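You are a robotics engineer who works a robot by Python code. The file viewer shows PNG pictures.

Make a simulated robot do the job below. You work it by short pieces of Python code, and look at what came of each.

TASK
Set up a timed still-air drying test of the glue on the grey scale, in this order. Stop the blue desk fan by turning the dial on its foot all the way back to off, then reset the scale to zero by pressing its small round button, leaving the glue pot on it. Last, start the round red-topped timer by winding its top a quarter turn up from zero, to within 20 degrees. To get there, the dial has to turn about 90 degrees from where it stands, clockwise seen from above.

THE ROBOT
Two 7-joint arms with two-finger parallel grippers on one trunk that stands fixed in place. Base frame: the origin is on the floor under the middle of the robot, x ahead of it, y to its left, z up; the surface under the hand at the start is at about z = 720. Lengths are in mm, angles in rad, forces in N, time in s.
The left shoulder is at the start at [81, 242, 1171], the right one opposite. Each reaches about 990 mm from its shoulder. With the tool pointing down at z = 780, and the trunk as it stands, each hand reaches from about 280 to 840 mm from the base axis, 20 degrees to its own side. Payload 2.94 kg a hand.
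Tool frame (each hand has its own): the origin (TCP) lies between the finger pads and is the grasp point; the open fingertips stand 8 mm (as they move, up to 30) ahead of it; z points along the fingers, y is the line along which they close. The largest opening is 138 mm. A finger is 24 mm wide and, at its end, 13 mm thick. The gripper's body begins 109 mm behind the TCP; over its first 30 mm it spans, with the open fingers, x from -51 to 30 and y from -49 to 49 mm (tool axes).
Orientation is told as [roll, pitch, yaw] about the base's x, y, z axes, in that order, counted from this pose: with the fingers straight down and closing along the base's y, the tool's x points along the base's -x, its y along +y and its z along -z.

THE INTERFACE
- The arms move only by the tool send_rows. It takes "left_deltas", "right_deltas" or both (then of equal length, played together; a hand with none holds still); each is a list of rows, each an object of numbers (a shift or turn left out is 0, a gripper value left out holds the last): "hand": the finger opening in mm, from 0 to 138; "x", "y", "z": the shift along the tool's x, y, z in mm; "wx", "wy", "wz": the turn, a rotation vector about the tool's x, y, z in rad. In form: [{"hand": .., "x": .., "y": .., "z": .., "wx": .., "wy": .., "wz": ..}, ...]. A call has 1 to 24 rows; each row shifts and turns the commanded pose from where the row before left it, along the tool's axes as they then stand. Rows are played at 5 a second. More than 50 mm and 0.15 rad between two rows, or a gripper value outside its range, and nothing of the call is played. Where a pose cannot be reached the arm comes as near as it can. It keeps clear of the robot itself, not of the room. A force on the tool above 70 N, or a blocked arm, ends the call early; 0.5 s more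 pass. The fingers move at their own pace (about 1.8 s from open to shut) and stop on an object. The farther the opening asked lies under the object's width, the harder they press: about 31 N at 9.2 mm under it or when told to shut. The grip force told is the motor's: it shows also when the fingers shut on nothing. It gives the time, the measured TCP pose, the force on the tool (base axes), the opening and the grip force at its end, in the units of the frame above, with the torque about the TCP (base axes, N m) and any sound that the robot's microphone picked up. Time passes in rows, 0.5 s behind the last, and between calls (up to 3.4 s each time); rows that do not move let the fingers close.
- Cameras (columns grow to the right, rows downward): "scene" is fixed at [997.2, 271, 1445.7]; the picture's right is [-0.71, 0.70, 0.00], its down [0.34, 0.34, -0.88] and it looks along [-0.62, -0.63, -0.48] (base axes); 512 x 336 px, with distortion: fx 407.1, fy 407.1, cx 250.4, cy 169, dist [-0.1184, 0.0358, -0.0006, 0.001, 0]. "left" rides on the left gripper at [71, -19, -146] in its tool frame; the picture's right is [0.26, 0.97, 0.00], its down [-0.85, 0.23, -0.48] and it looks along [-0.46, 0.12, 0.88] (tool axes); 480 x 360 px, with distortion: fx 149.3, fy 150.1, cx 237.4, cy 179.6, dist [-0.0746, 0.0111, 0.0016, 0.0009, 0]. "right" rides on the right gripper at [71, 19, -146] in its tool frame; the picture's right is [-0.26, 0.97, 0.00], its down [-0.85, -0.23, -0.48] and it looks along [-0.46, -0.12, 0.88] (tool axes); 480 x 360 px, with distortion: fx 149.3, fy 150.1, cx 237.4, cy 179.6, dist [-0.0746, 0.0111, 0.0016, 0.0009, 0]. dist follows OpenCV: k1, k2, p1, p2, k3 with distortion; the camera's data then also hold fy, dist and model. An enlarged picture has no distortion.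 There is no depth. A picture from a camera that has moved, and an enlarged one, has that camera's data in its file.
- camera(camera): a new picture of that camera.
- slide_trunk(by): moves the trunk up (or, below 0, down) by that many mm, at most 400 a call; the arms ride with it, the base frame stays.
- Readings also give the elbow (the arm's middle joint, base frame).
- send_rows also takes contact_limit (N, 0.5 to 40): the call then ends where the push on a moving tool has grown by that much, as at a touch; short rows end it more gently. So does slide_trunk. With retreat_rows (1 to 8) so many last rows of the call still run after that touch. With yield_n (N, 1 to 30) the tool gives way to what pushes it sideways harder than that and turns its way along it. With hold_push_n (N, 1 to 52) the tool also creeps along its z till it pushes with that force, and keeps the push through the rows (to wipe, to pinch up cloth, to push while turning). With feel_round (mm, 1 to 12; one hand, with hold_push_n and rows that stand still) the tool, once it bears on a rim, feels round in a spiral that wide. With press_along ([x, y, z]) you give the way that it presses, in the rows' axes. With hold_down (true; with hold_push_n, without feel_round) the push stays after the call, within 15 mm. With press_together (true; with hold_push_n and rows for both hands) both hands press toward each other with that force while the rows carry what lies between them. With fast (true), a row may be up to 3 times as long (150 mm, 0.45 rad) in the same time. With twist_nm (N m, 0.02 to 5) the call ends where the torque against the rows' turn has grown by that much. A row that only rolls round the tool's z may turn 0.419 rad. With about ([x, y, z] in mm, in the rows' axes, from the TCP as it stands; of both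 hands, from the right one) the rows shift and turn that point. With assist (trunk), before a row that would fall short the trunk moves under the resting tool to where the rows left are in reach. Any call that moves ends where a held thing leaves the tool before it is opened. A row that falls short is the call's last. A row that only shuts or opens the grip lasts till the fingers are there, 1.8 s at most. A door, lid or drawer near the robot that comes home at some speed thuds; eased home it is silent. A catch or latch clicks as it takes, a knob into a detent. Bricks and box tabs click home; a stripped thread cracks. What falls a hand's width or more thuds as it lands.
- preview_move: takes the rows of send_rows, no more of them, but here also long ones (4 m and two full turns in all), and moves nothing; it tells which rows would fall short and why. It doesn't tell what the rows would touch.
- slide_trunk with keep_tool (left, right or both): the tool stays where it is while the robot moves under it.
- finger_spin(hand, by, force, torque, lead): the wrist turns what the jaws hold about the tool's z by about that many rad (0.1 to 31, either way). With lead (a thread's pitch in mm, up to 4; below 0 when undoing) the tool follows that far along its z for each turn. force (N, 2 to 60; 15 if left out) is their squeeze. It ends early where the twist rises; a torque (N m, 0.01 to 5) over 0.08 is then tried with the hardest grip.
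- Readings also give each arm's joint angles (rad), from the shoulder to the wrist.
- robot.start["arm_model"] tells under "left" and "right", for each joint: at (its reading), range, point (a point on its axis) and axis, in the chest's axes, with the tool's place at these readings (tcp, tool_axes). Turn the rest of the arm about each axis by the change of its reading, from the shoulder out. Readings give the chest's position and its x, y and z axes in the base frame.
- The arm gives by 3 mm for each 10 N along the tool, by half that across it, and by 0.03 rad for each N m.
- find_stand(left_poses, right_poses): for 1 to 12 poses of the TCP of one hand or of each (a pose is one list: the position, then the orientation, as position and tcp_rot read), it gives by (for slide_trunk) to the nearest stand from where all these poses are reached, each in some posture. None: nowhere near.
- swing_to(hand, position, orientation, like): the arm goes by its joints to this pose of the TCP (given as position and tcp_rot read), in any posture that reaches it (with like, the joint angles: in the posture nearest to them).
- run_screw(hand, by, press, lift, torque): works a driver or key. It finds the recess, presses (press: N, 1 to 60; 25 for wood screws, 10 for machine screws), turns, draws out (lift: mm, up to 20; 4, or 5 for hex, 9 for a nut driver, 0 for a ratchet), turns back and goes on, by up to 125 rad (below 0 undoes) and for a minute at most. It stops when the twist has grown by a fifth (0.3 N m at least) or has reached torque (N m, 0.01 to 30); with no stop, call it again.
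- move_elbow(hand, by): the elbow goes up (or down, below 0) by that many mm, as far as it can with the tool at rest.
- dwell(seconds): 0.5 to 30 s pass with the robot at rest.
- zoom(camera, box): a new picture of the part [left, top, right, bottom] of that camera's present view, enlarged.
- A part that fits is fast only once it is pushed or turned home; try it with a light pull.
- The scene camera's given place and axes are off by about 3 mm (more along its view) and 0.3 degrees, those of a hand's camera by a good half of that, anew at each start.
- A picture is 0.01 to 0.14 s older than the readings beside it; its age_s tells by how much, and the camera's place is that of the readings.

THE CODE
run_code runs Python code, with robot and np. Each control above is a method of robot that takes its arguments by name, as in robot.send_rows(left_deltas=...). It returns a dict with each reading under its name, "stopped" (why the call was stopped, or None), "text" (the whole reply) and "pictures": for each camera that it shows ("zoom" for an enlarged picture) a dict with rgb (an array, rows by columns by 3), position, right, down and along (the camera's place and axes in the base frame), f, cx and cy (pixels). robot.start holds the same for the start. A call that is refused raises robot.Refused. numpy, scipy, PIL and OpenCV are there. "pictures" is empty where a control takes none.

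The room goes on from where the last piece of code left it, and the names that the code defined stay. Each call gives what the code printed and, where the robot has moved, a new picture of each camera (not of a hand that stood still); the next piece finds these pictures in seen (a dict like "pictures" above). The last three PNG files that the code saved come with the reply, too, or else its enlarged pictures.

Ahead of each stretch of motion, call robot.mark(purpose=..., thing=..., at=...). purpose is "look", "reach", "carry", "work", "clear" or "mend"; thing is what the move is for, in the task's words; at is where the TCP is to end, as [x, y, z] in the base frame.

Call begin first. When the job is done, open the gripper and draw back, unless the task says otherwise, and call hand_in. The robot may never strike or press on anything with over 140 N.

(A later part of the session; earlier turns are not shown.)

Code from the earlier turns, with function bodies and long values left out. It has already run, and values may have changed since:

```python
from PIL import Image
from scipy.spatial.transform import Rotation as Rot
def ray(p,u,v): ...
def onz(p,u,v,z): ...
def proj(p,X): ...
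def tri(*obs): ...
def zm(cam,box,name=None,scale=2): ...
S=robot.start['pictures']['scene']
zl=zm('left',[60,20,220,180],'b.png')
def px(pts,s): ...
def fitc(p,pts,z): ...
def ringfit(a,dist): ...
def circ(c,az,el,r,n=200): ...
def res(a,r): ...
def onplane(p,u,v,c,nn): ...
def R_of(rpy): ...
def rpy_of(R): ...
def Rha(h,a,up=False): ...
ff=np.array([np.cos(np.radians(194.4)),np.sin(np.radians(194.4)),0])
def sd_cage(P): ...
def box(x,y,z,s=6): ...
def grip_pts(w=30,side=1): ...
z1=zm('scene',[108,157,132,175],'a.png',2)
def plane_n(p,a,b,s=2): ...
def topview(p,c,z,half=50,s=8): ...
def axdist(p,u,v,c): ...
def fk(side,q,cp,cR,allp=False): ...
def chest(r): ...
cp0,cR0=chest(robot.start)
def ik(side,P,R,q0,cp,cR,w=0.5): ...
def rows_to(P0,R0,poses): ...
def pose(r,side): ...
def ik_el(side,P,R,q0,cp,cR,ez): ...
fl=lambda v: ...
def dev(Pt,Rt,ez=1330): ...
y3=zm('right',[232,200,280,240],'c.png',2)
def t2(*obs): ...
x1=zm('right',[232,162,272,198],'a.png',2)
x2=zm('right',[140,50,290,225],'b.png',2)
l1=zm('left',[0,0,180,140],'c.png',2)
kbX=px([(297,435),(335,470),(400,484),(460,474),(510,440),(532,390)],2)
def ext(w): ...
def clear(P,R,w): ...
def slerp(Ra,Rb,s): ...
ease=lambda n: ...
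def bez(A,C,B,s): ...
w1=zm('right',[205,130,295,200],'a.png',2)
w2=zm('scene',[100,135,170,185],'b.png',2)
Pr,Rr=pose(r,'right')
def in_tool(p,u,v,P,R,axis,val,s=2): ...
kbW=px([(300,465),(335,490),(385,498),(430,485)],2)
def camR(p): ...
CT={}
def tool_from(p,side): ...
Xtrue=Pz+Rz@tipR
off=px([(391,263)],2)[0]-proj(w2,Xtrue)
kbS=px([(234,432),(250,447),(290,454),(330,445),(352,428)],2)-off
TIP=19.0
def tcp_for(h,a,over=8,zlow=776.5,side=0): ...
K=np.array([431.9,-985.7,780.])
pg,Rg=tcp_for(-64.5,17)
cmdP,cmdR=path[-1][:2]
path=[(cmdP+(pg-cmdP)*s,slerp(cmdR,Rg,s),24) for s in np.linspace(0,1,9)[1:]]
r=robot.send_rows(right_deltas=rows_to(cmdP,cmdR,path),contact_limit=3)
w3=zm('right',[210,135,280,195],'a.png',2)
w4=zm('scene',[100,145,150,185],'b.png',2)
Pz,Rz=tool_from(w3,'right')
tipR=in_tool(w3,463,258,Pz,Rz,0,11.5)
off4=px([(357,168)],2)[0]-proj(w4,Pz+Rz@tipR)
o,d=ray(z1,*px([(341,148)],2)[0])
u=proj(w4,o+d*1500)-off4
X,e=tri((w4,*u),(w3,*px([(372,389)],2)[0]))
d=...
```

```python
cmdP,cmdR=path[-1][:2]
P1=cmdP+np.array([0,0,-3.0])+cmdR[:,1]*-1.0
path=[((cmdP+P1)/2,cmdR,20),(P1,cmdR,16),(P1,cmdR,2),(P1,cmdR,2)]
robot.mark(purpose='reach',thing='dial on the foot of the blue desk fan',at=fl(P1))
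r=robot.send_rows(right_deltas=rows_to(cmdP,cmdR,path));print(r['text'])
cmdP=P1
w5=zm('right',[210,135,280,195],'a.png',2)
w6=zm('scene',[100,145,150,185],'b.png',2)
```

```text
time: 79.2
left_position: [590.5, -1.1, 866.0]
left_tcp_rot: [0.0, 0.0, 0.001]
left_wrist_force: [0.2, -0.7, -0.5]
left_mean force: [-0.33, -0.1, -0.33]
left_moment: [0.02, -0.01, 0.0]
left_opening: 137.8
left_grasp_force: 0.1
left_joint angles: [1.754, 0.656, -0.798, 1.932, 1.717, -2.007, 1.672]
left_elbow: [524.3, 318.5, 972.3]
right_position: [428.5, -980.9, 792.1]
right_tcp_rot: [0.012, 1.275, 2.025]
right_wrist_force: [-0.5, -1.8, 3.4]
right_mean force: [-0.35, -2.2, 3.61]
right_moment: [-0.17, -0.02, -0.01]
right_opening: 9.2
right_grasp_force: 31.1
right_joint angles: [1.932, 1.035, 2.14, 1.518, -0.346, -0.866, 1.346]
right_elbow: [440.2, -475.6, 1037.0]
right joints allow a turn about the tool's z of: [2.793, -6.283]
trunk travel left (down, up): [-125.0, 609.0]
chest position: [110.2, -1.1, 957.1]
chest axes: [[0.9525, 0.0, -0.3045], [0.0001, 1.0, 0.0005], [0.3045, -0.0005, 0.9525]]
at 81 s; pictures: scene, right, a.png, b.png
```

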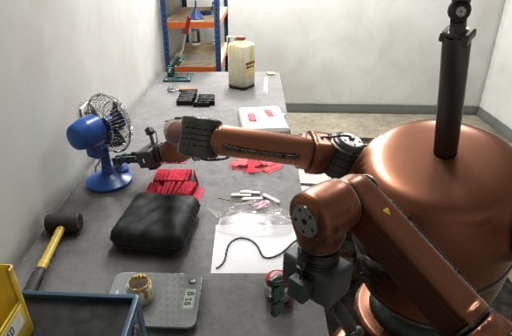

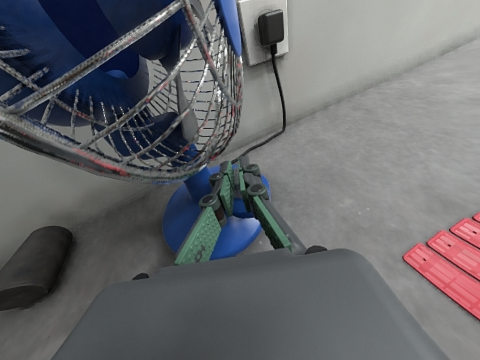

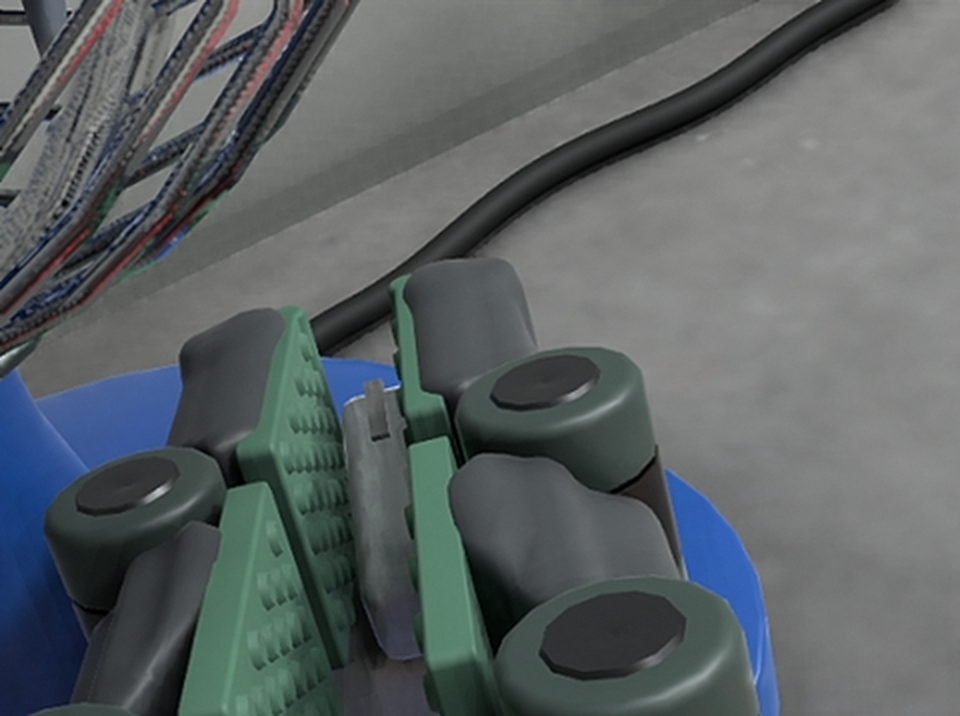

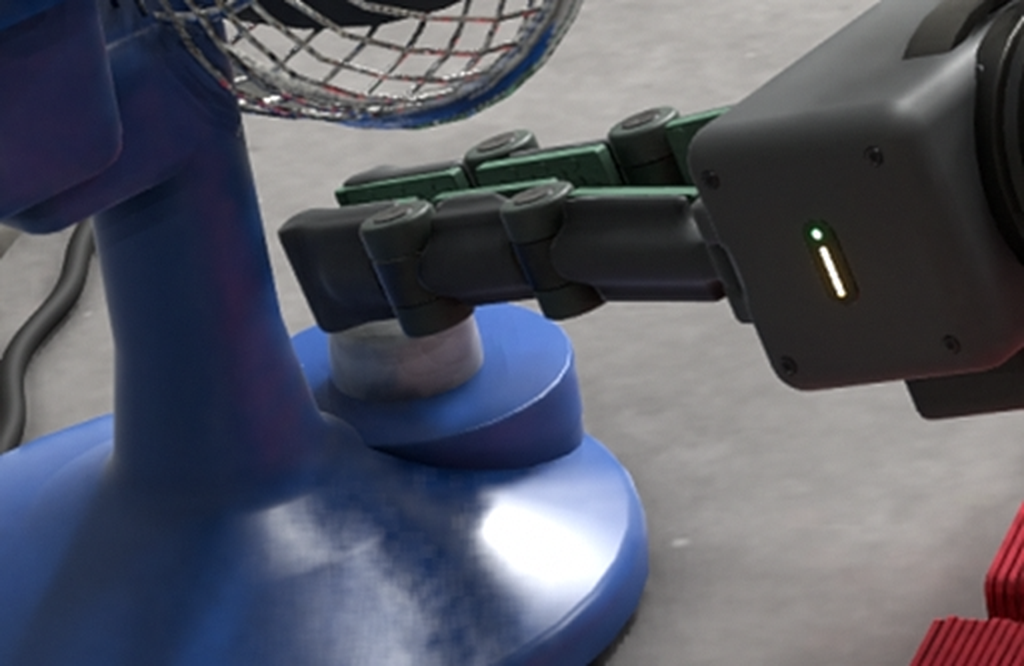

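```python
K=np.array([432.3,-986.2,781.])
def turn(P,R,c,ang,dz=0):
    Q=Rot.from_rotvec([0,0,np.radians(ang)]).as_matrix();c=np.array([c[0],c[1],P[2]]);return c+Q@(P-c)+[0,0,dz],Q@R
ss=[0.03,0.09,0.17,0.26,0.35,0.44,0.53,0.62,0.70,0.77,0.84,0.90,0.95,0.98,1.0]
path=[(*turn(cmdP,cmdR,K,56.5*s,0.7),None) for s in ss]
rows=rows_to(cmdP,cmdR,path);pv=robot.preview_move(right_deltas=rows)['text'];print(pv,[clear(P,R,10) for P,R,_ in path[::4]])
if 'every row' in pv:
    robot.mark(purpose='work',thing='dial on the foot of the blue desk fan',at=fl(path[-1][0]))
    r=robot.send_rows(right_deltas=rows,twist_nm=0.35);print(r['text'])
    w7=zm('right',[195,125,295,205],'a.png',2)
    w8=zm('scene',[100,145,150,185],'b.png',2)
```

```text
every row is in reach [[16, 26, 14], [18, 38, 33], [21, 53, 53], [22, 64, 64]]
time: 86.7
left_position: [590.1, -0.9, 864.2]
left_tcp_rot: [0.002, 0.0, 0.001]
left_wrist_force: [0.0, -0.3, 0.7]
left_moment: [0.01, 0.0, 0.02]
left_opening: 137.8
left_grasp_force: 0.1
left_joint angles: [1.759, 0.663, -0.806, 1.934, 1.721, -1.998, 1.672]
left_elbow: [525.4, 319.9, 971.8]
right_position: [419.9, -989.0, 792.1]
right_tcp_rot: [0.03, 1.269, 3.015]
right_wrist_force: [-2.9, -12.4, 2.8]
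right_moment: [-0.05, 0.2, -0.19]
right_opening: 9.2
right_grasp_force: 30.9
right_joint angles: [0.965, 1.478, 2.52, 0.538, -0.276, -1.616, 1.52]
right_elbow: [238.9, -609.6, 937.5]
right joints allow a turn about the tool's z of: [1.396, -4.887]
trunk travel left (down, up): [-125.0, 609.0]
chest position: [111.0, -0.7, 956.9]
chest axes: [[0.9521, 0.0003, -0.3058], [0.0001, 1.0, 0.0015], [0.3058, -0.0014, 0.9521]]
heard: click
at 88 s; pictures: scene, right, a.png, b.png
```

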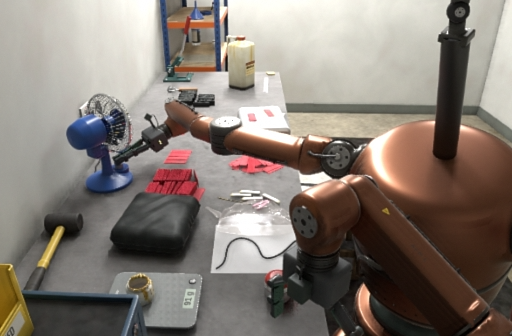

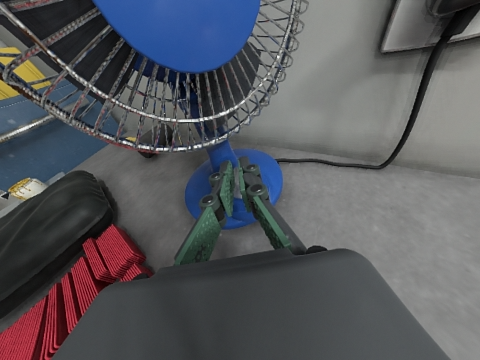

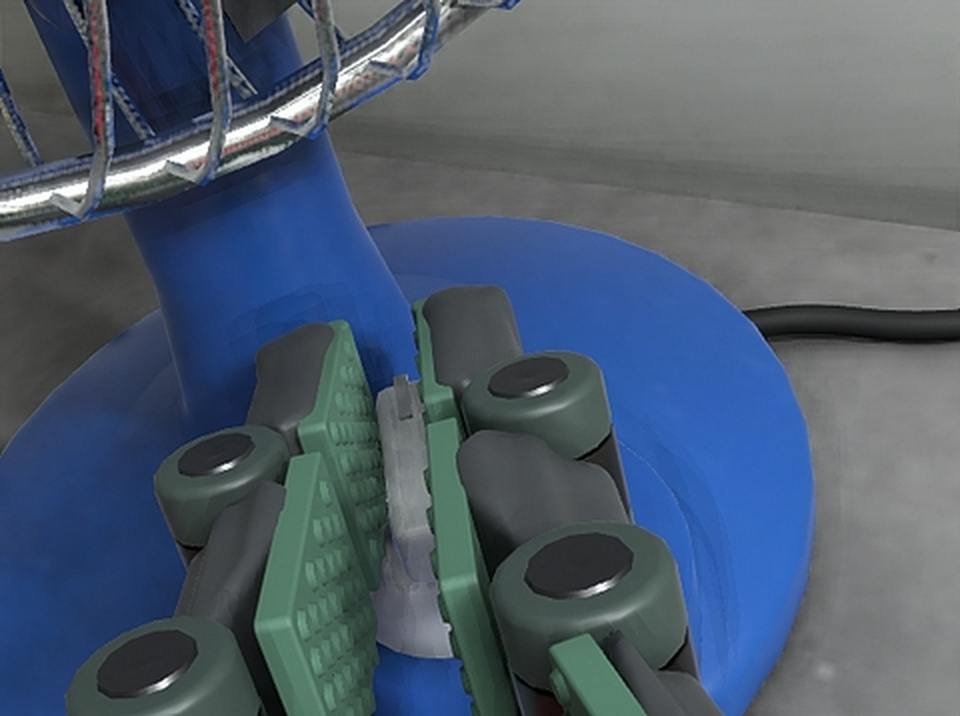

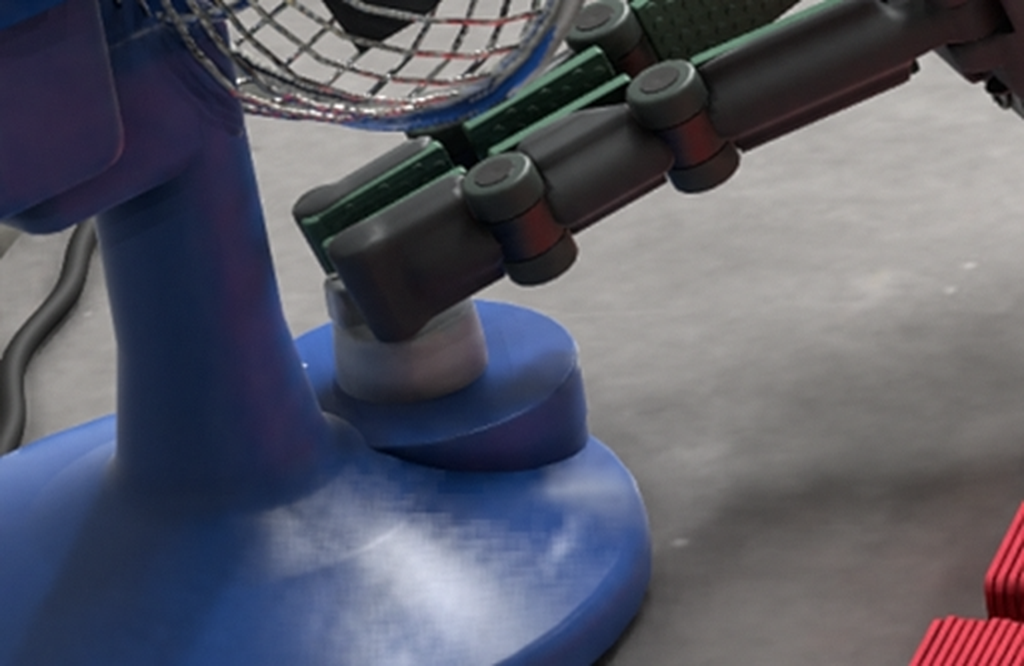

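```python
cmdP,cmdR=path[-1][:2]
ims=[robot.zoom(camera='scene',box=[85,90,140,150])['pictures']['zoom']['rgb'] for i in range(4)]
Image.fromarray(np.vstack([np.hstack(ims[:2]),np.hstack(ims[2:])])).save('a.png')
Pz,Rz=tool_from(w7,'right');print(Pz,rpy_of(Rz),cmdP,rpy_of(cmdR),np.degrees(np.arctan2(Rz[1,2],Rz[0,2])))
for z in (786.3,):
    a=onz(w7,*px([(402,386)],2)[0],z);b=onz(w7,*px([(415,530)],2)[0],z);d=a-b
    print(z,a,b,Rz.T@(a-Pz),np.degrees(np.arctan2(d[1],d[0])),np.linalg.norm(d))
# neck: silhouettes in the scene (offset removed) and in the hand camera
NC=K[:2]-51.5*ff[:2]
def sil(p,uv,o=(0,0)):
    O,d=ray(p,*(px([uv],2)[0]-o));t=((NC-O[:2])@d[:2])/(d[:2]@d[:2]);X=O+t*d;e=X[:2]-NC
    return round(X[2]),round(float(np.cross(d[:2],e)/np.linalg.norm(d[:2])),1)
print('scene R',[sil(w8,q,off4) for q in ((250,140),(262,210),(275,280),(292,340),(315,400),(350,425))])
print('scene L',[sil(w8,q,off4) for q in ((98,230),(110,300),(117,370),(116,440),(105,470))])
print('hand R',[sil(w7,q) for q in ((330,140),(355,210),(385,260),(410,300))])
print('hand L',[sil(w7,q) for q in ((130,215),(160,290),(175,370),(185,420))])
```

```text
[ 420.868 -989.108  792.816] [0.022 1.27  3.009] [ 425.06  -984.32   790.753] [0.    1.274 3.002] -8.935700466057297
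786.3 [ 439.583 -991.311  786.3  ] [ 412.988 -986.803  786.3  ] [-0.642 -0.736 19.915] -9.619540779379065 26.974381683648854
scene R [(834, -17.0), (817, -16.8), (801, -16.8), (786, -18.0), (771, -20.4), (764, -26.4)]
scene L [(819, 15.8), (802, 16.2), (786, 17.5), (770, 20.5), (763, 23.8)]
hand R [(801, -20.1), (788, -20.4), (778, -22.5), (769, -24.4)]
hand L [(802, 12.2), (787, 13.1), (772, 16.6), (762, 18.9)]
at 89 s; pictures: a.png
```

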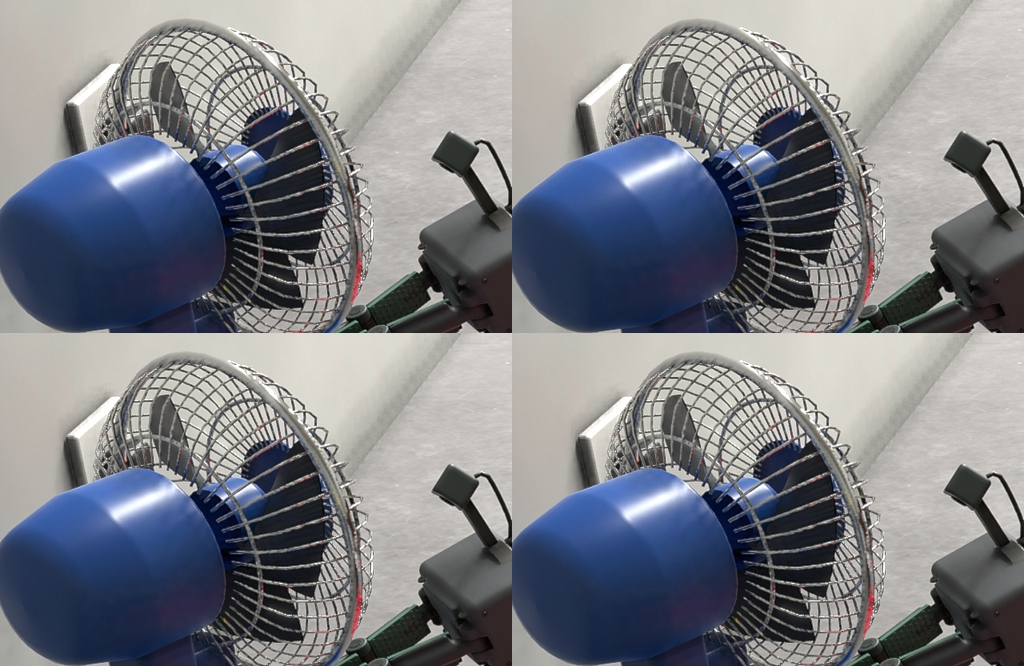

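```python
for p,ptr,tl,tr in ((w5,(373,381),(301,308),(391,284)),(w7,(401,375),(347,322),(412,306))):
    Pq,Rq=tool_from(p,'right');print(Pq,'ptr',in_tool(p,*ptr,Pq,Rq,0,0),'L',in_tool(p,*tl,Pq,Rq,0,11.5),'R',in_tool(p,*tr,Pq,Rq,0,11.5))
for p,s,obs in ((w5,w6,(336,193)),(w7,w8,(302,222))):
    Pq,Rq=tool_from(p,'right');print((proj(s,Pq+Rq@np.array([11.5,4.6,19.5]))+off4)*2,obs)
ims=[]
for i in range(3):
    c=robot.camera(camera='scene');ims.append(robot.zoom(camera='scene',box=[85,90,140,150])['pictures']['zoom']['rgb']);print(c.get('time'),c['text'][:80])
Image.fromarray(np.hstack(ims)).save('a.png')
```

```text
[ 429.995 -980.86   792.592] ptr [ 0.    -0.945 21.693] L [11.5   -5.003 16.301] R [11.5    4.054 16.58 ]
[ 420.868 -989.108  792.816] ptr [ 0.    -0.717 22.244] L [11.5   -4.837 16.407] R [11.5    3.949 16.185]
[330.337 190.539] (336, 193)
[314.75  207.813] (302, 222)
None taken
None taken
None taken
at 89 s; pictures: a.png
```

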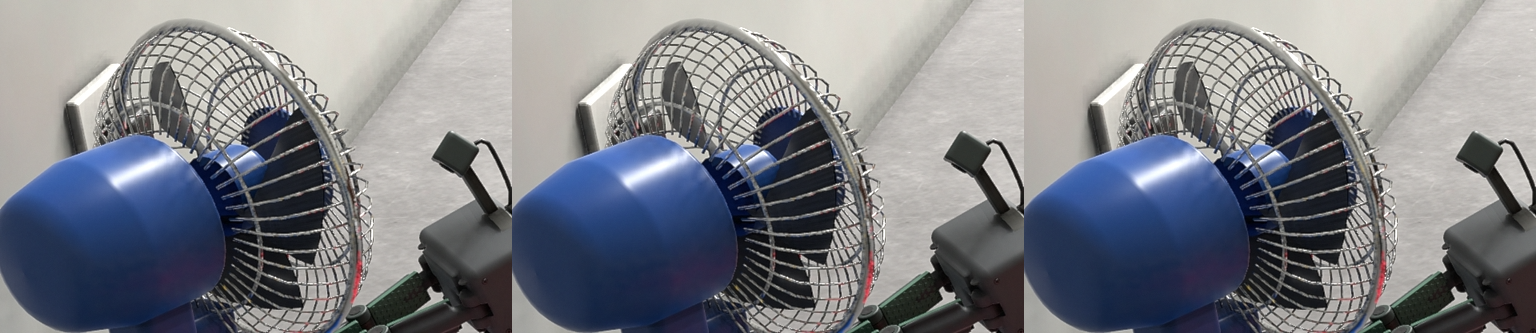

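```python
K=np.array([433.5,-990.5,776.])
def at_knob(h,ahead,z,a=17):
    hd=np.array([np.cos(np.radians(h)),np.sin(np.radians(h)),0]);return np.array([K[0],K[1],z])-hd*ahead,Rha(h,a,True)
# TCP 12.5 behind the axis put the low corner 8 past it; now 4 past it
seq=[(-8.5,12.5,791.5,40),(-9,13,791.5,40),(-11,14,791.5,40),(-15,15,791,40),(-20,16,789.5,40),(-25,16.5,787,40),(-29,16.5,784.5,40),(-32,16.5,782.5,40),(-33.5,16.5,781,40),(-34,16.5,780.5,40)]
path=[(*at_knob(h,d,z),w) for h,d,z,w in seq]
rows=rows_to(cmdP,cmdR,path);pv=robot.preview_move(right_deltas=rows)['text'];print(pv,rows[0])
robot.mark(purpose='reach',thing='dial on the foot of the blue desk fan',at=fl(path[-1][0]))
r=robot.send_rows(right_deltas=rows);print(r['text'])
cmdP,cmdR=path[-1][:2]
v1=zm('right',[195,125,295,205],'a.png',2)
v2=zm('scene',[100,145,150,185],'b.png',2)
v3=zm('scene',[85,90,140,150],'c.png',1)
```

```text
every row is in reach {'x': -0.24471578027148513, 'y': 4.8362847153710975, 'z': -3.356876761233032, 'wx': -0.00834533332201805, 'wy': 1.6229357257980238e-17, 'wz': 0.002551424443540296, 'hand': 40.0}
time: 91.0
left_position: [588.8, 0.0, 865.2]
left_tcp_rot: [0.002, 0.0, 0.001]
left_wrist_force: [-0.4, 0.7, 0.6]
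left_moment: [-0.02, 0.02, -0.02]
left_opening: 137.8
left_grasp_force: 0.0
left_joint angles: [1.761, 0.661, -0.805, 1.932, 1.721, -2.0, 1.67]
left_elbow: [524.6, 320.6, 971.7]
right_position: [418.9, -983.2, 781.0]
right_tcp_rot: [0.014, 1.269, 2.558]
right_wrist_force: [-0.6, -0.2, 0.0]
right_moment: [0.0, 0.01, -0.02]
right_opening: 39.5
right_grasp_force: 0.1
right_joint angles: [1.47, 1.175, 2.14, 1.251, -0.281, -1.489, 1.515]
right_elbow: [378.7, -547.1, 942.1]
right joints allow a turn about the tool's z of: [1.92, -6.283]
trunk travel left (down, up): [-125.0, 609.0]
chest position: [109.6, -0.2, 956.4]
chest axes: [[0.9523, 0.0002, -0.3051], [0.0, 1.0, 0.0008], [0.3051, -0.0007, 0.9523]]
at 91 s; pictures: scene, right, a.png, b.png, c.png
```

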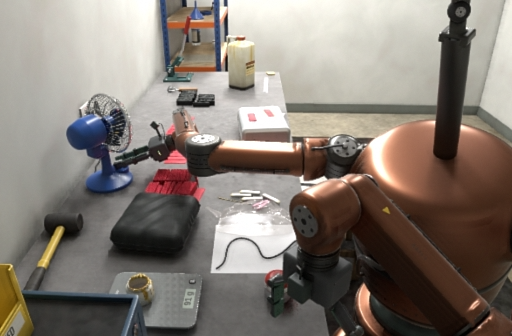

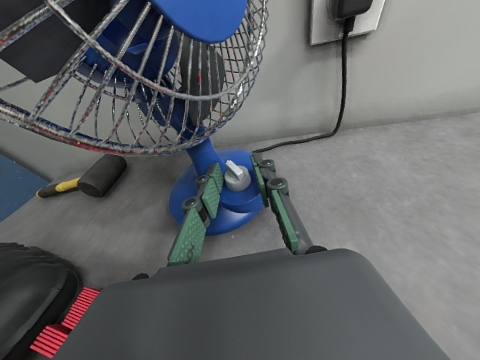

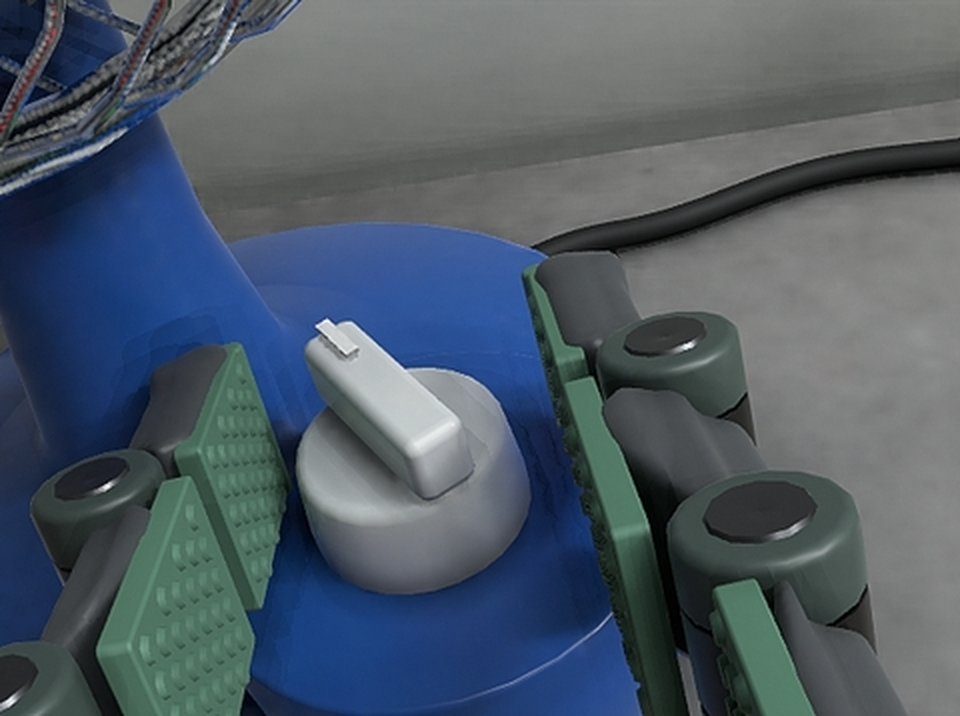

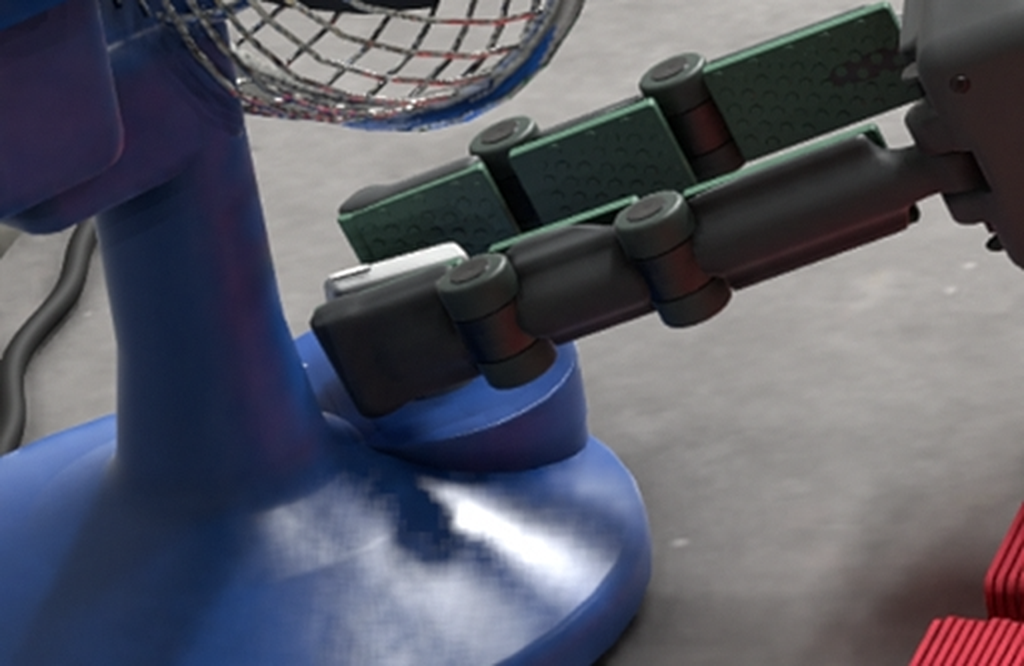

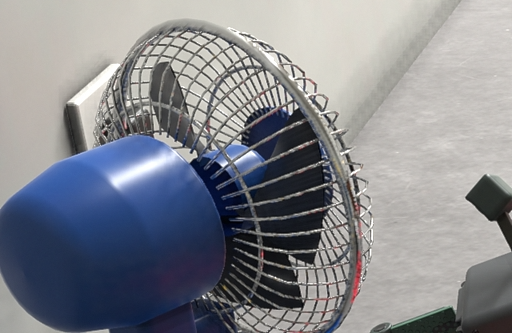

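```python
Pz,Rz=tool_from(v1,'right');print(Pz,np.degrees(np.arctan2(Rz[1,2],Rz[0,2])),cmdP)
for n,q,x in (('Ltop',(242,344),11.5),('Lbot',(288,484),-11.5),('Rtop',(523,272),11.5)): print(n,in_tool(v1,*q,Pz,Rz,0,x))
ktV=px([(297,465),(310,500),(345,525),(390,530),(450,510),(490,470),(504,425),(488,390),(445,369),(315,420)],2)
kbV=px([(318,545),(350,582),(400,594),(460,582),(510,545),(529,495)],2)
for z in (780,783,786):
    a=onz(v1,*px([(331,331)],2)[0],z);b=onz(v1,*px([(440,438)],2)[0],z);d=a-b
    kt=fitc(v1,ktV,z-11)[0];kb=fitc(v1,kbV,z-24.5)[0]
    print(z,(a+b)/2,np.degrees(np.arctan2(d[1],d[0])),np.linalg.norm(d),'kt',kt,Rz.T@(np.r_[kt[:2],z-11]-Pz),'kb',kb,Rz.T@(np.r_[kb[:2],z-24.5]-Pz))
```

```text
[ 420.058 -984.328  782.407] -34.333163608845354 [ 419.821 -981.273  780.5  ]
Ltop [ 11.5   -19.483  18.246]
Lbot [-11.5   -20.598  20.817]
Rtop [11.5   18.841 18.279]
780 [ 434.598 -991.118  780.   ] -7.874859496472679 29.84813348228868 kt [ 434.057 -990.083   15.106] [-8.383 -3.173 18.124] kb [ 434.479 -990.158   15.958] [-21.154  -3.395  22.514]
783 [ 431.313 -989.581  783.   ] -7.874859496472882 29.051475115323683 kt [ 431.077 -988.707   14.739] [-6.484 -2.622 14.142] kb [ 431.784 -988.916   15.608] [-19.163  -2.893  18.828]
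786 [ 428.027 -988.043  786.   ] -7.874859496472854 28.254816748358728 kt [ 428.098 -987.332   14.372] [-4.584 -2.07  10.16 ] kb [ 429.089 -987.675   15.259] [-17.171  -2.391  15.142]
at 91 s; pictures: none, as the robot has not moved
```

```python
sh=cmdR[:,1]*-2.4;K=K+sh
P1=cmdP+sh
path=[(P1,cmdR,34),(P1,cmdR,25),(P1,cmdR,25)]
robot.mark(purpose='reach',thing='dial on the foot of the blue desk fan',at=fl(P1))
r=robot.send_rows(right_deltas=rows_to(cmdP,cmdR,path));cmdP=P1
def brief(r,s): print('t',r['time'],r['stopped'],r[s+'_position'],r[s+'_tcp_rot'],'F',r[s+'_wrist_force'],'M',r[s+'_moment'],'open',r[s+'_opening'],r[s+'_grasp_force'],[l for l in r['text'].split('\n') if 'heard' in l or 'stop' in l or 'short' in l])
brief(r,'right')
angs=[1.5,4,7,10,13,16,18,20,21.5,23,24.3,25.5,26.5,27.5,28.5]
path=[(*turn(cmdP,cmdR,K,a),None) for a in angs]
rows=rows_to(cmdP,cmdR,path);pv=robot.preview_move(right_deltas=rows)['text'];print(pv)
if 'every row' in pv and 26<r['right_opening']<35:
    robot.mark(purpose='work',thing='dial on the foot of the blue desk fan',at=fl(path[-1][0]))
    r=robot.send_rows(right_deltas=rows,twist_nm=0.3);print(r['text'])
v4=zm('right',[195,125,295,205],'a.png',2)
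v5=zm('scene',[100,145,150,185],'b.png',2)
```

```text
t 91.9 None [420.1, -981.8, 780.3] [0.014, 1.274, 2.559] F [-0.1, -1.7, -0.6] M [-0.01, -0.06, 0.0] open 30.7 17.0 []
every row is in reach
time: 94.7
left_position: [589.8, -0.7, 866.8]
left_tcp_rot: [0.002, 0.0, 0.001]
left_wrist_force: [0.1, 0.0, 0.6]
left_moment: [-0.01, -0.02, 0.0]
left_opening: 137.8
left_grasp_force: 0.1
left_joint angles: [1.758, 0.66, -0.808, 1.93, 1.719, -1.998, 1.669]
left_elbow: [524.8, 319.4, 974.2]
right_position: [417.7, -987.9, 779.4]
right_tcp_rot: [0.017, 1.27, 2.958]
right_wrist_force: [-0.5, 0.8, -2.9]
right_moment: [-0.01, -0.01, 0.04]
right_opening: 30.7
right_grasp_force: 16.3
right_joint angles: [0.995, 1.37, 2.325, 0.7, -0.099, -1.656, 1.56]
right_elbow: [264.7, -600.8, 915.7]
right joints allow a turn about the tool's z of: [1.396, -5.061]
trunk travel left (down, up): [-126.0, 609.0]
chest position: [109.5, -0.4, 958.3]
chest axes: [[0.9532, 0.0005, -0.3024], [-0.0002, 1.0, 0.001], [0.3024, -0.0009, 0.9532]]
heard: click
stopped in row 12 (right hand): the torque grew by the amount asked; the commanded pose is now the measured one
at 95 s; pictures: scene, right, a.png, b.png
```

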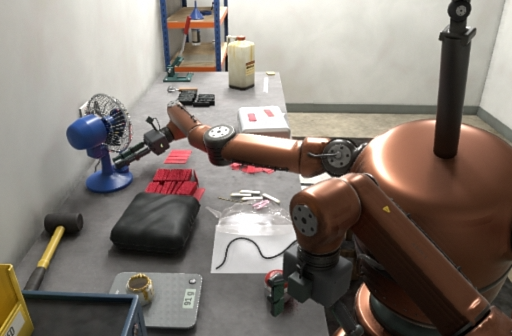

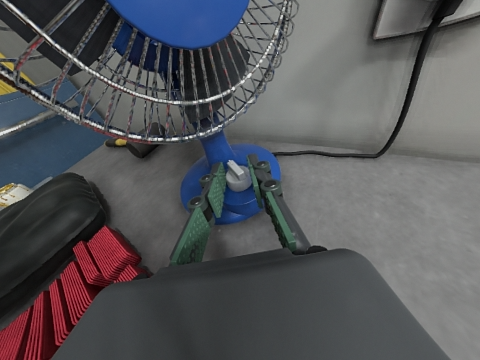

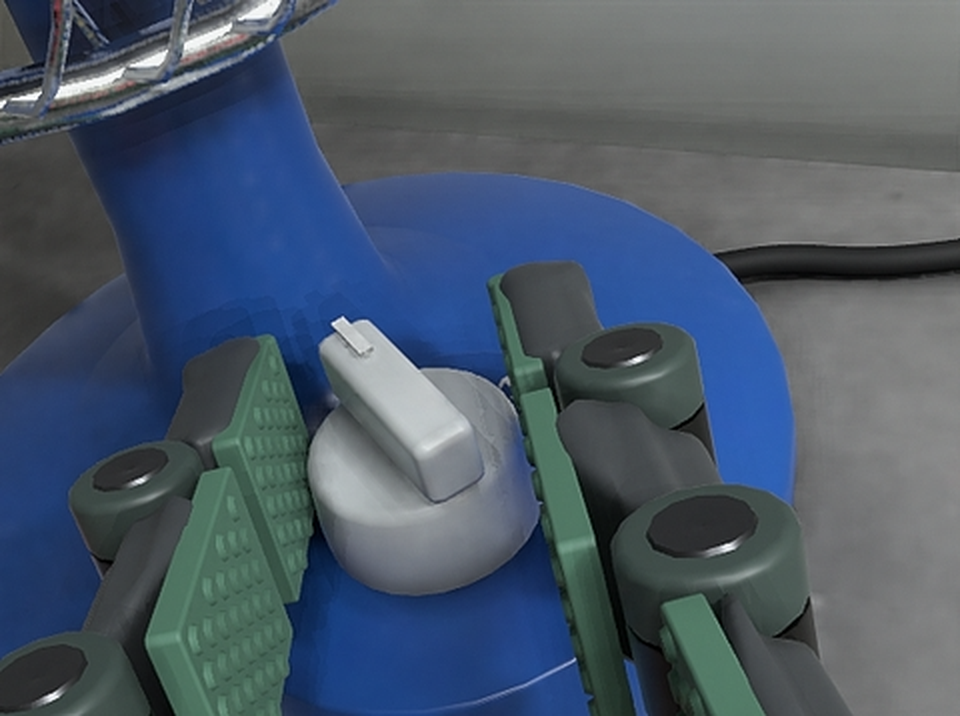

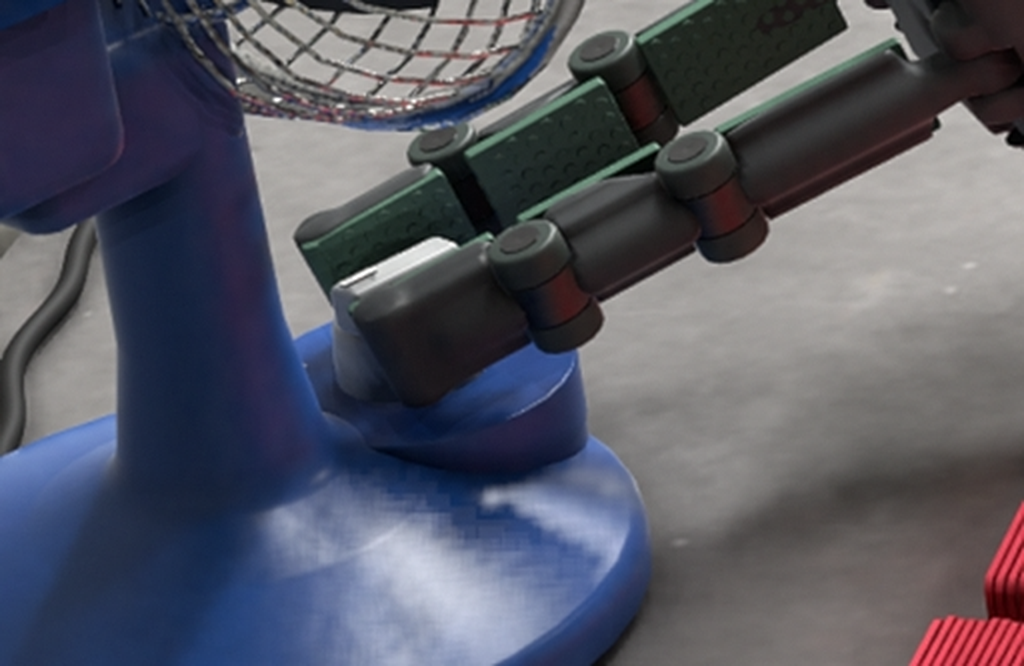

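```python
Pz,Rz=tool_from(v4,'right')
a=onz(v4,*px([(346,328)],2)[0],781);b=onz(v4,*px([(446,441)],2)[0],781);d=a-b;print('bar',np.degrees(np.arctan2(d[1],d[0])))
r_fan=r
s1=zm('scene',[170,262,215,312],'a.png',2)
print('button',t2((zl,414,356),(l1,211,450)))
print('paper corner',t2((zl,413,246),(l1,178,226)))
for z in (720,725): print(onz(zl,*px([(413,246)],2)[0],z),onz(l1,*px([(178,226)],2)[0],z),onz(S,*px([(633,819)],3)[0],z))
l2=zm('left',[70,0,190,70],'b.png',2)
s2=zm('scene',[245,250,325,320],'c.png',2)
```

```text
bar 11.720619090173633
button (array([ 580.994, -358.528,  741.634]), [0.6637698669473618, 0.6637698669471819])
paper corner (array([ 517.396, -362.173,  725.923]), [0.13597445359096433, 0.1359744535911781])
[ 517.521 -366.357  720.   ] [ 517.245 -369.282  720.   ] [ 524.482 -355.521  720.   ]
[ 517.531 -362.825  725.   ] [ 517.258 -363.281  725.   ] [ 527.739 -351.205  725.   ]
at 95 s; pictures: a.png, b.png, c.png
```

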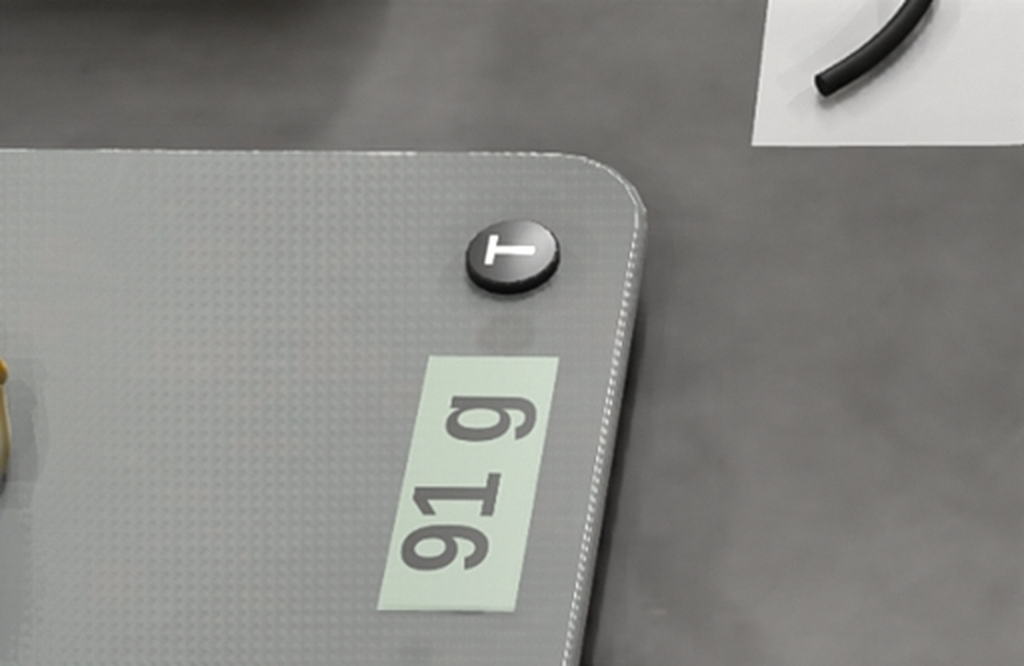

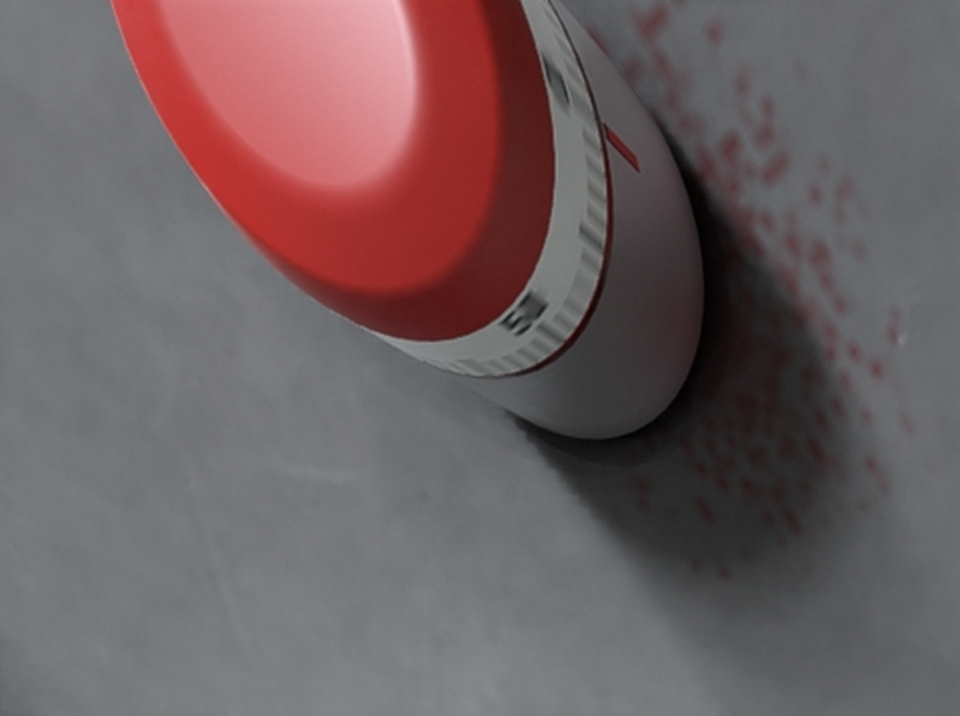

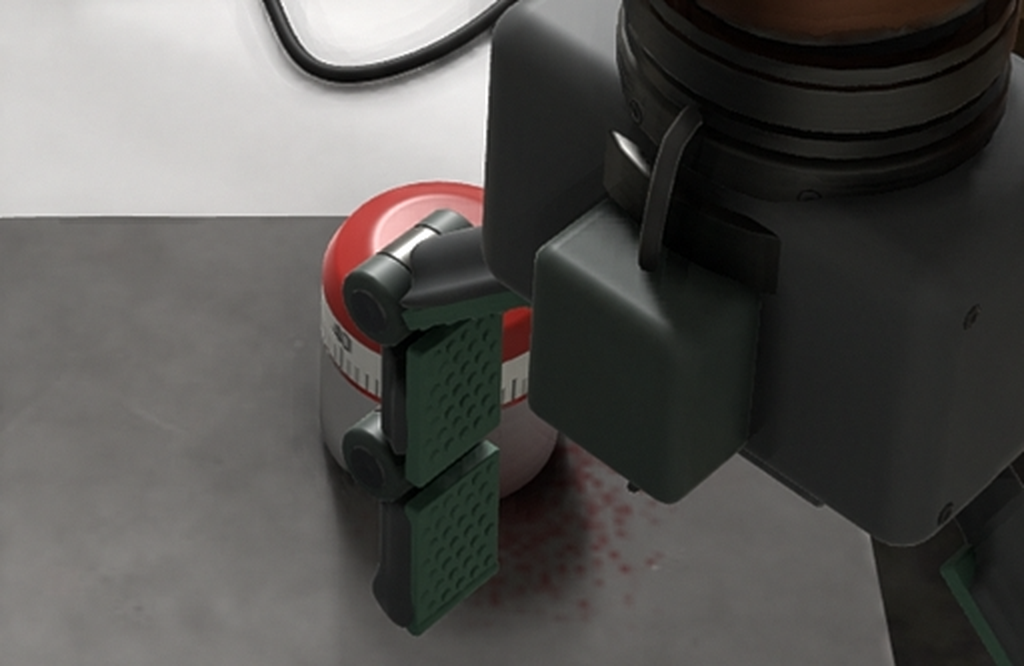

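```python
seam=px([(575,60),(603,150),(608,220),(598,295),(560,350),(520,372),(470,378)],2)
bandtop=px([(535,40),(552,130),(552,210),(535,270),(490,325),(440,341),(385,335)],2)
foot=px([(520,417),(555,435),(600,438),(650,420),(690,365),(703,290),(695,215)],2)
flat=px([(165,10),(205,95),(260,160),(330,186),(385,165),(412,100),(408,20)],2)
shoulder=px([(250,240),(310,283),(380,295),(450,265),(490,190),(498,110),(488,30)],2)
for z in (722,725,728): print('foot',z,fitc(l2,foot,z)[0])
for n,pts,zs_ in (('seam',seam,(750,755,760)),('bandtop',bandtop,(760,765,770)),('shoulder',shoulder,(775,780,785)),('flat',flat,(780,785,790))):
    for z in zs_: print(n,z,fitc(l2,pts,z)[0])
print('pointer',onz(l2,*px([(610,128)],2)[0],755))
T=np.array([446,-197.,775]);B=np.array([581,-358.5,741.6])
cp2,cR2=chest(r)
for nm,(cp,cR) in (('low',(cp2,cR2)),('high',(cp0,cR0))):
  for yaw in (180,225,270,135):
    q=np.array([2.1,0.3,1.8,1.9,-1.5,-1.5,1.5+np.radians(180-yaw)*1]);
    q,e=ik('right',B+[0,0,25],R_of([0,0,np.radians(yaw)]),q,cp,cR);print(nm,'B',yaw,q,round(e,1),fk('right',q,cp,cR,True)[2][3].round())
    q,e=ik('right',T,R_of([0,0,np.radians(yaw)]),q,cp,cR);print(nm,'T',yaw,q,round(e,1),fk('right',q,cp,cR,True)[2][3].round())
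for yaw in (0,45,-45,-90):
    q=np.array(robot.start['left_joint angles'])
    q,e=ik('left',T,R_of([0,0,np.radians(yaw)]),q,cp0,cR0);print('left T',yaw,q,round(e,1),fk('left',q,cp0,cR0,True)[2][3].round())
```

```text
foot 722 [ 451.642 -196.594   32.103]
foot 725 [ 452.338 -194.772   31.771]
foot 728 [ 453.034 -192.951   31.439]
seam 750 [ 451.613 -198.646   31.6  ]
seam 755 [ 452.897 -195.247   30.998]
seam 760 [ 454.182 -191.847   30.395]
bandtop 760 [ 449.817 -202.599   32.589]
bandtop 765 [ 451.188 -198.986   31.943]
bandtop 770 [ 452.559 -195.373   31.297]
shoulder 775 [ 450.715 -199.339   29.989]
shoulder 780 [ 452.154 -195.566   29.357]
shoulder 785 [ 453.592 -191.794   28.725]
flat 780 [ 451.494 -196.378   18.071]
flat 785 [ 452.947 -192.589   17.682]
flat 790 [ 454.4   -188.799   17.293]
pointer [ 443.441 -163.513  755.   ]
low B 180 [ 2.141 -0.23   1.865  1.804 -1.65  -1.631  2.004] 0.0 [ 467.  -31. 1000.]
low T 180 [ 2.843 -0.401  2.566  2.244 -1.841 -1.309  2.112] 31.2 [ 313.   63. 1139.]
low B 225 [ 2.141 -0.23   1.865  1.804 -1.65  -1.631  1.219] 0.0 [ 467.  -31. 1000.]
low T 225 [ 2.843 -0.401  2.566  2.245 -1.841 -1.309  1.326] 31.2 [ 313.   63. 1140.]
low B 270 [ 2.141 -0.23   1.865  1.804 -1.65  -1.631  0.433] 0.0 [ 467.  -31. 1000.]
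low T 270 [ 2.843 -0.401  2.566  2.245 -1.841 -1.309  0.54 ] 31.2 [ 313.   63. 1140.]
low B 135 [ 2.141 -0.23   1.865  1.804 -1.65  -1.631  2.79 ] 0.0 [ 467.  -31. 1000.]
low T 135 [ 2.843 -0.401  2.566  2.244 -1.841 -1.309  2.897] 31.1 [ 313.   63. 1139.]
high B 180 [ 1.711 -0.239  2.107  1.459 -1.473 -1.298  2.211] 0.0 [ 410.  -72. 1120.]
high T 180 [ 2.088 -0.401  2.566  1.888 -1.48  -1.176  2.072] 53.7 [ 353.   15. 1204.]
high B 225 [ 1.711 -0.239  2.107  1.459 -1.473 -1.298  1.425] 0.0 [ 410.  -72. 1120.]
high T 225 [ 2.088 -0.401  2.566  1.889 -1.48  -1.176  1.286] 53.8 [ 353.   15. 1204.]
high B 270 [ 1.711 -0.239  2.107  1.459 -1.473 -1.298  0.64 ] 0.0 [ 410.  -72. 1120.]
high T 270 [ 2.088 -0.401  2.566  1.889 -1.48  -1.176  0.5  ] 53.7 [ 353.   15. 1204.]
high B 135 [ 1.711 -0.238  2.107  1.459 -1.473 -1.298  2.996] 0.0 [ 410.  -72. 1120.]
high T 135 [ 2.088 -0.401  2.566  1.888 -1.48  -1.176  2.857] 53.7 [ 353.   15. 1204.]
left T 0 [ 1.299  0.069 -1.267  1.621  1.149 -1.661  1.741] 0.0 [ 411.  159. 1014.]
left T 45 [ 1.213  0.029 -1.19   1.61   1.055 -1.752  2.478] 0.0 [395. 155. 985.]
left T -45 [ 1.363  0.093 -1.325  1.627  1.213 -1.592  0.984] 0.0 [ 421.  161. 1036.]
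left T -90 [ 1.413  0.108 -1.37   1.631  1.261 -1.537  0.218] 0.0 [ 427.  161. 1053.]
at 95 s; pictures: none, as the robot has not moved
```

```python
T=np.array([452.5,-195.,783]);PLn,RLn=pose(r,'left')
for tilt in (0,6,10,14):
    R=Rha(-45,90-tilt);P=B-R@np.array([6,0,24])
    q,e=ik('left',P,R,np.array(r['left_joint angles']),cp2,cR2);print(tilt,P.round(),q,round(e,1),fk('left',q,cp2,cR2,True)[2][[3,5]].round().ravel())
    print(robot.preview_move(left_deltas=rows_to(PLn,RLn,[(P+[0,0,60],R),(P-[0,0,3],R),(T+[0,0,60],R_of([0,0,0])),(T,R_of([0,0,0])),(T,R_of([0,0,-np.pi/2]))]))['text'])
for yaw in (0,-90):
    q,e=ik('left',T,R_of([0,0,np.radians(yaw)]),np.array(r['left_joint angles']),cp2,cR2);print('T',yaw,q,round(e,1),fk('left',q,cp2,cR2,True)[2][3].round())
# fingertip as the cameras see it when fully open (spec: 8)
Pq,Rq=tool_from(x2,'right');print('right open',in_tool(x2,342,543,Pq,Rq,0,11.5),in_tool(x2,374,601,Pq,Rq,0,-11.5),in_tool(x2,807,424,Pq,Rq,0,11.5))
Pq,Rq=tool_from(zl,'left');print('left open',in_tool(zl,668,584,Pq,Rq,0,11.5),in_tool(zl,662,666,Pq,Rq,0,-11.5))
```

```text
0 [ 585. -363.  766.] [ 2.238 -0.401 -1.144  0.367  1.606 -1.618  0.442] 4.9 [ 374.  -65. 1001.  582. -357. 1022.]
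left hand would fall short: row 1, 2 (row 1: the arm is stretched; short by 12.0 mm and 0.017 rad; another posture of the arm reaches the last pose; with assist the robot looks for a place from which the rows are in reach)
6 [ 583. -361.  766.] [ 2.084 -0.21  -1.119  0.85   1.449 -1.587  0.694] 0.0 [ 438.   -8.  986.  564. -342. 1022.]
every row is in reach
10 [ 582. -360.  766.] [ 2.04  -0.137 -1.142  1.029  1.399 -1.545  0.791] 0.0 [ 457.   16.  979.  551. -328. 1019.]
every row is in reach
14 [ 581. -359.  766.] [ 2.006 -0.081 -1.165  1.169  1.343 -1.502  0.87 ] 0.0 [ 471.   36.  974.  537. -314. 1016.]
every row is in reach
T 0 [ 1.824  0.19  -1.017  1.88   1.562 -1.862  2.046] 0.0 [518. 144. 941.]
T -90 [ 1.827  0.192 -1.02   1.88   1.565 -1.858  0.475] 0.0 [518. 144. 942.]
right open [ 11.5   -65.944  -3.043] [-11.5   -67.872   0.728] [11.5   66.017 -1.132]
left open [ 11.5   -71.056  10.031] [-11.5   -69.991   6.85 ]
at 95 s; pictures: scene
```

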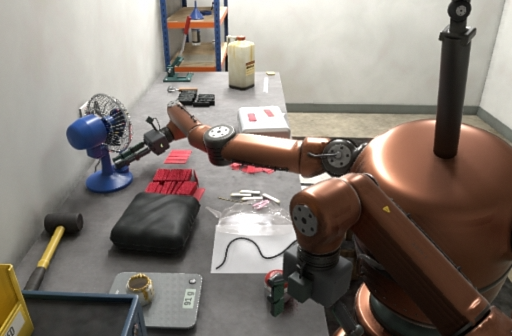

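```python
Pr,Rr=pose(r,'right');Pe=np.array([290.,-925,840]);Re=Rha(-35,20,True);Cc=Pr-Rr[:,2]*90
ss=[0,0.03,0.09,0.17,0.27,0.39,0.52,0.65,0.77,0.87,0.95,1.0]
ws=[42,42,42,42,46,60,80,100,120,138,138,138]
path=[(bez(Pr,Cc,Pe,s),slerp(Rr,Re,s*s),w) for s,w in zip(ss,ws)]
RC=np.array([*(K-12*ff)[:2],931.])
print([clear(P,R,w)[0] for P,R,w in path])
rows=rows_to(Pr,Rr,path);print(robot.preview_move(right_deltas=rows)['text'])
robot.mark(purpose='clear',thing='dial on the foot of the blue desk fan',at=fl(Pe))
r=robot.send_rows(right_deltas=rows);brief(r,'right');print(r['right_elbow'])
u1=zm('right',[170,110,310,220],None)
u2=zm('scene',[108,157,132,175],'c.png',2)
PLn,RLn=pose(r,'left')
RB=Rha(-45,80);PB=B-RB@np.array([7,0,24])
Pa=PB-RB[:,2]*35;Cc=PB-RB[:,2]*120
path=[(bez(PLn,Cc,Pa,s),slerp(RLn,RB,min(1,s*1.1)),0) for s in ease(18)]
print([round(np.linalg.norm(b[0]-a[0])) for a,b in zip(path,path[1:])])
rows=rows_to(PLn,RLn,path);pv=robot.preview_move(left_deltas=rows)['text'];print(pv)
if 'every row' in pv and r['stopped'] is None:
    robot.mark(purpose='reach',thing="small round button of the grey scale",at=fl(Pa))
    r=robot.send_rows(left_deltas=rows);print(r['text']);cmdL=path[-1][:2]
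    b1=zm('left',[195,120,285,200],'a.png',2)
    b2=zm('scene',[150,230,240,310],'b.png',2)
```

```text
[33, 33, 33, 33, 36, 40, 47, 55, 63, 75, 78, 80]
every row is in reach
t 97.9 None [290.2, -923.4, 843.9] [-0.001, 1.224, 2.52] F [0.2, 1.0, -0.5] M [-0.02, 0.01, 0.04] open 137.7 0.0 []
[359.8, -556.7, 932.9]
[15, 24, 31, 36, 39, 39, 37, 34, 29, 24, 19, 15, 11, 9, 6, 4, 1]
every row is in reach
time: 102.6
left_position: [579.8, -355.1, 800.7]
left_tcp_rot: [-0.003, -0.17, -0.785]
left_wrist_force: [-1.1, 0.9, 0.4]
left_moment: [0.04, -0.03, 0.03]
left_opening: 0.0
left_grasp_force: 24.4
left_joint angles: [2.138, -0.077, -1.204, 1.068, 1.545, -1.511, 0.812]
left_elbow: [462.2, 24.2, 1019.4]
right_position: [289.0, -924.7, 841.9]
right_tcp_rot: [-0.003, 1.224, 2.52]
right_wrist_force: [-0.3, -0.1, 0.7]
right_moment: [-0.02, -0.01, 0.01]
right_opening: 137.7
right_grasp_force: 0.1
right_joint angles: [1.354, 1.187, 1.993, 1.587, -0.218, -1.894, 1.644]
right_elbow: [362.1, -553.4, 933.7]
left joints allow a turn about the tool's z of: [3.665, -2.094]
trunk travel left (down, up): [-126.0, 609.0]
chest position: [108.7, -0.9, 959.6]
chest axes: [[0.9531, 0.0004, -0.3026], [0.0, 1.0, 0.0013], [0.3026, -0.0012, 0.9531]]
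at 103 s; pictures: scene, right, left, c.png, a.png, b.png
```

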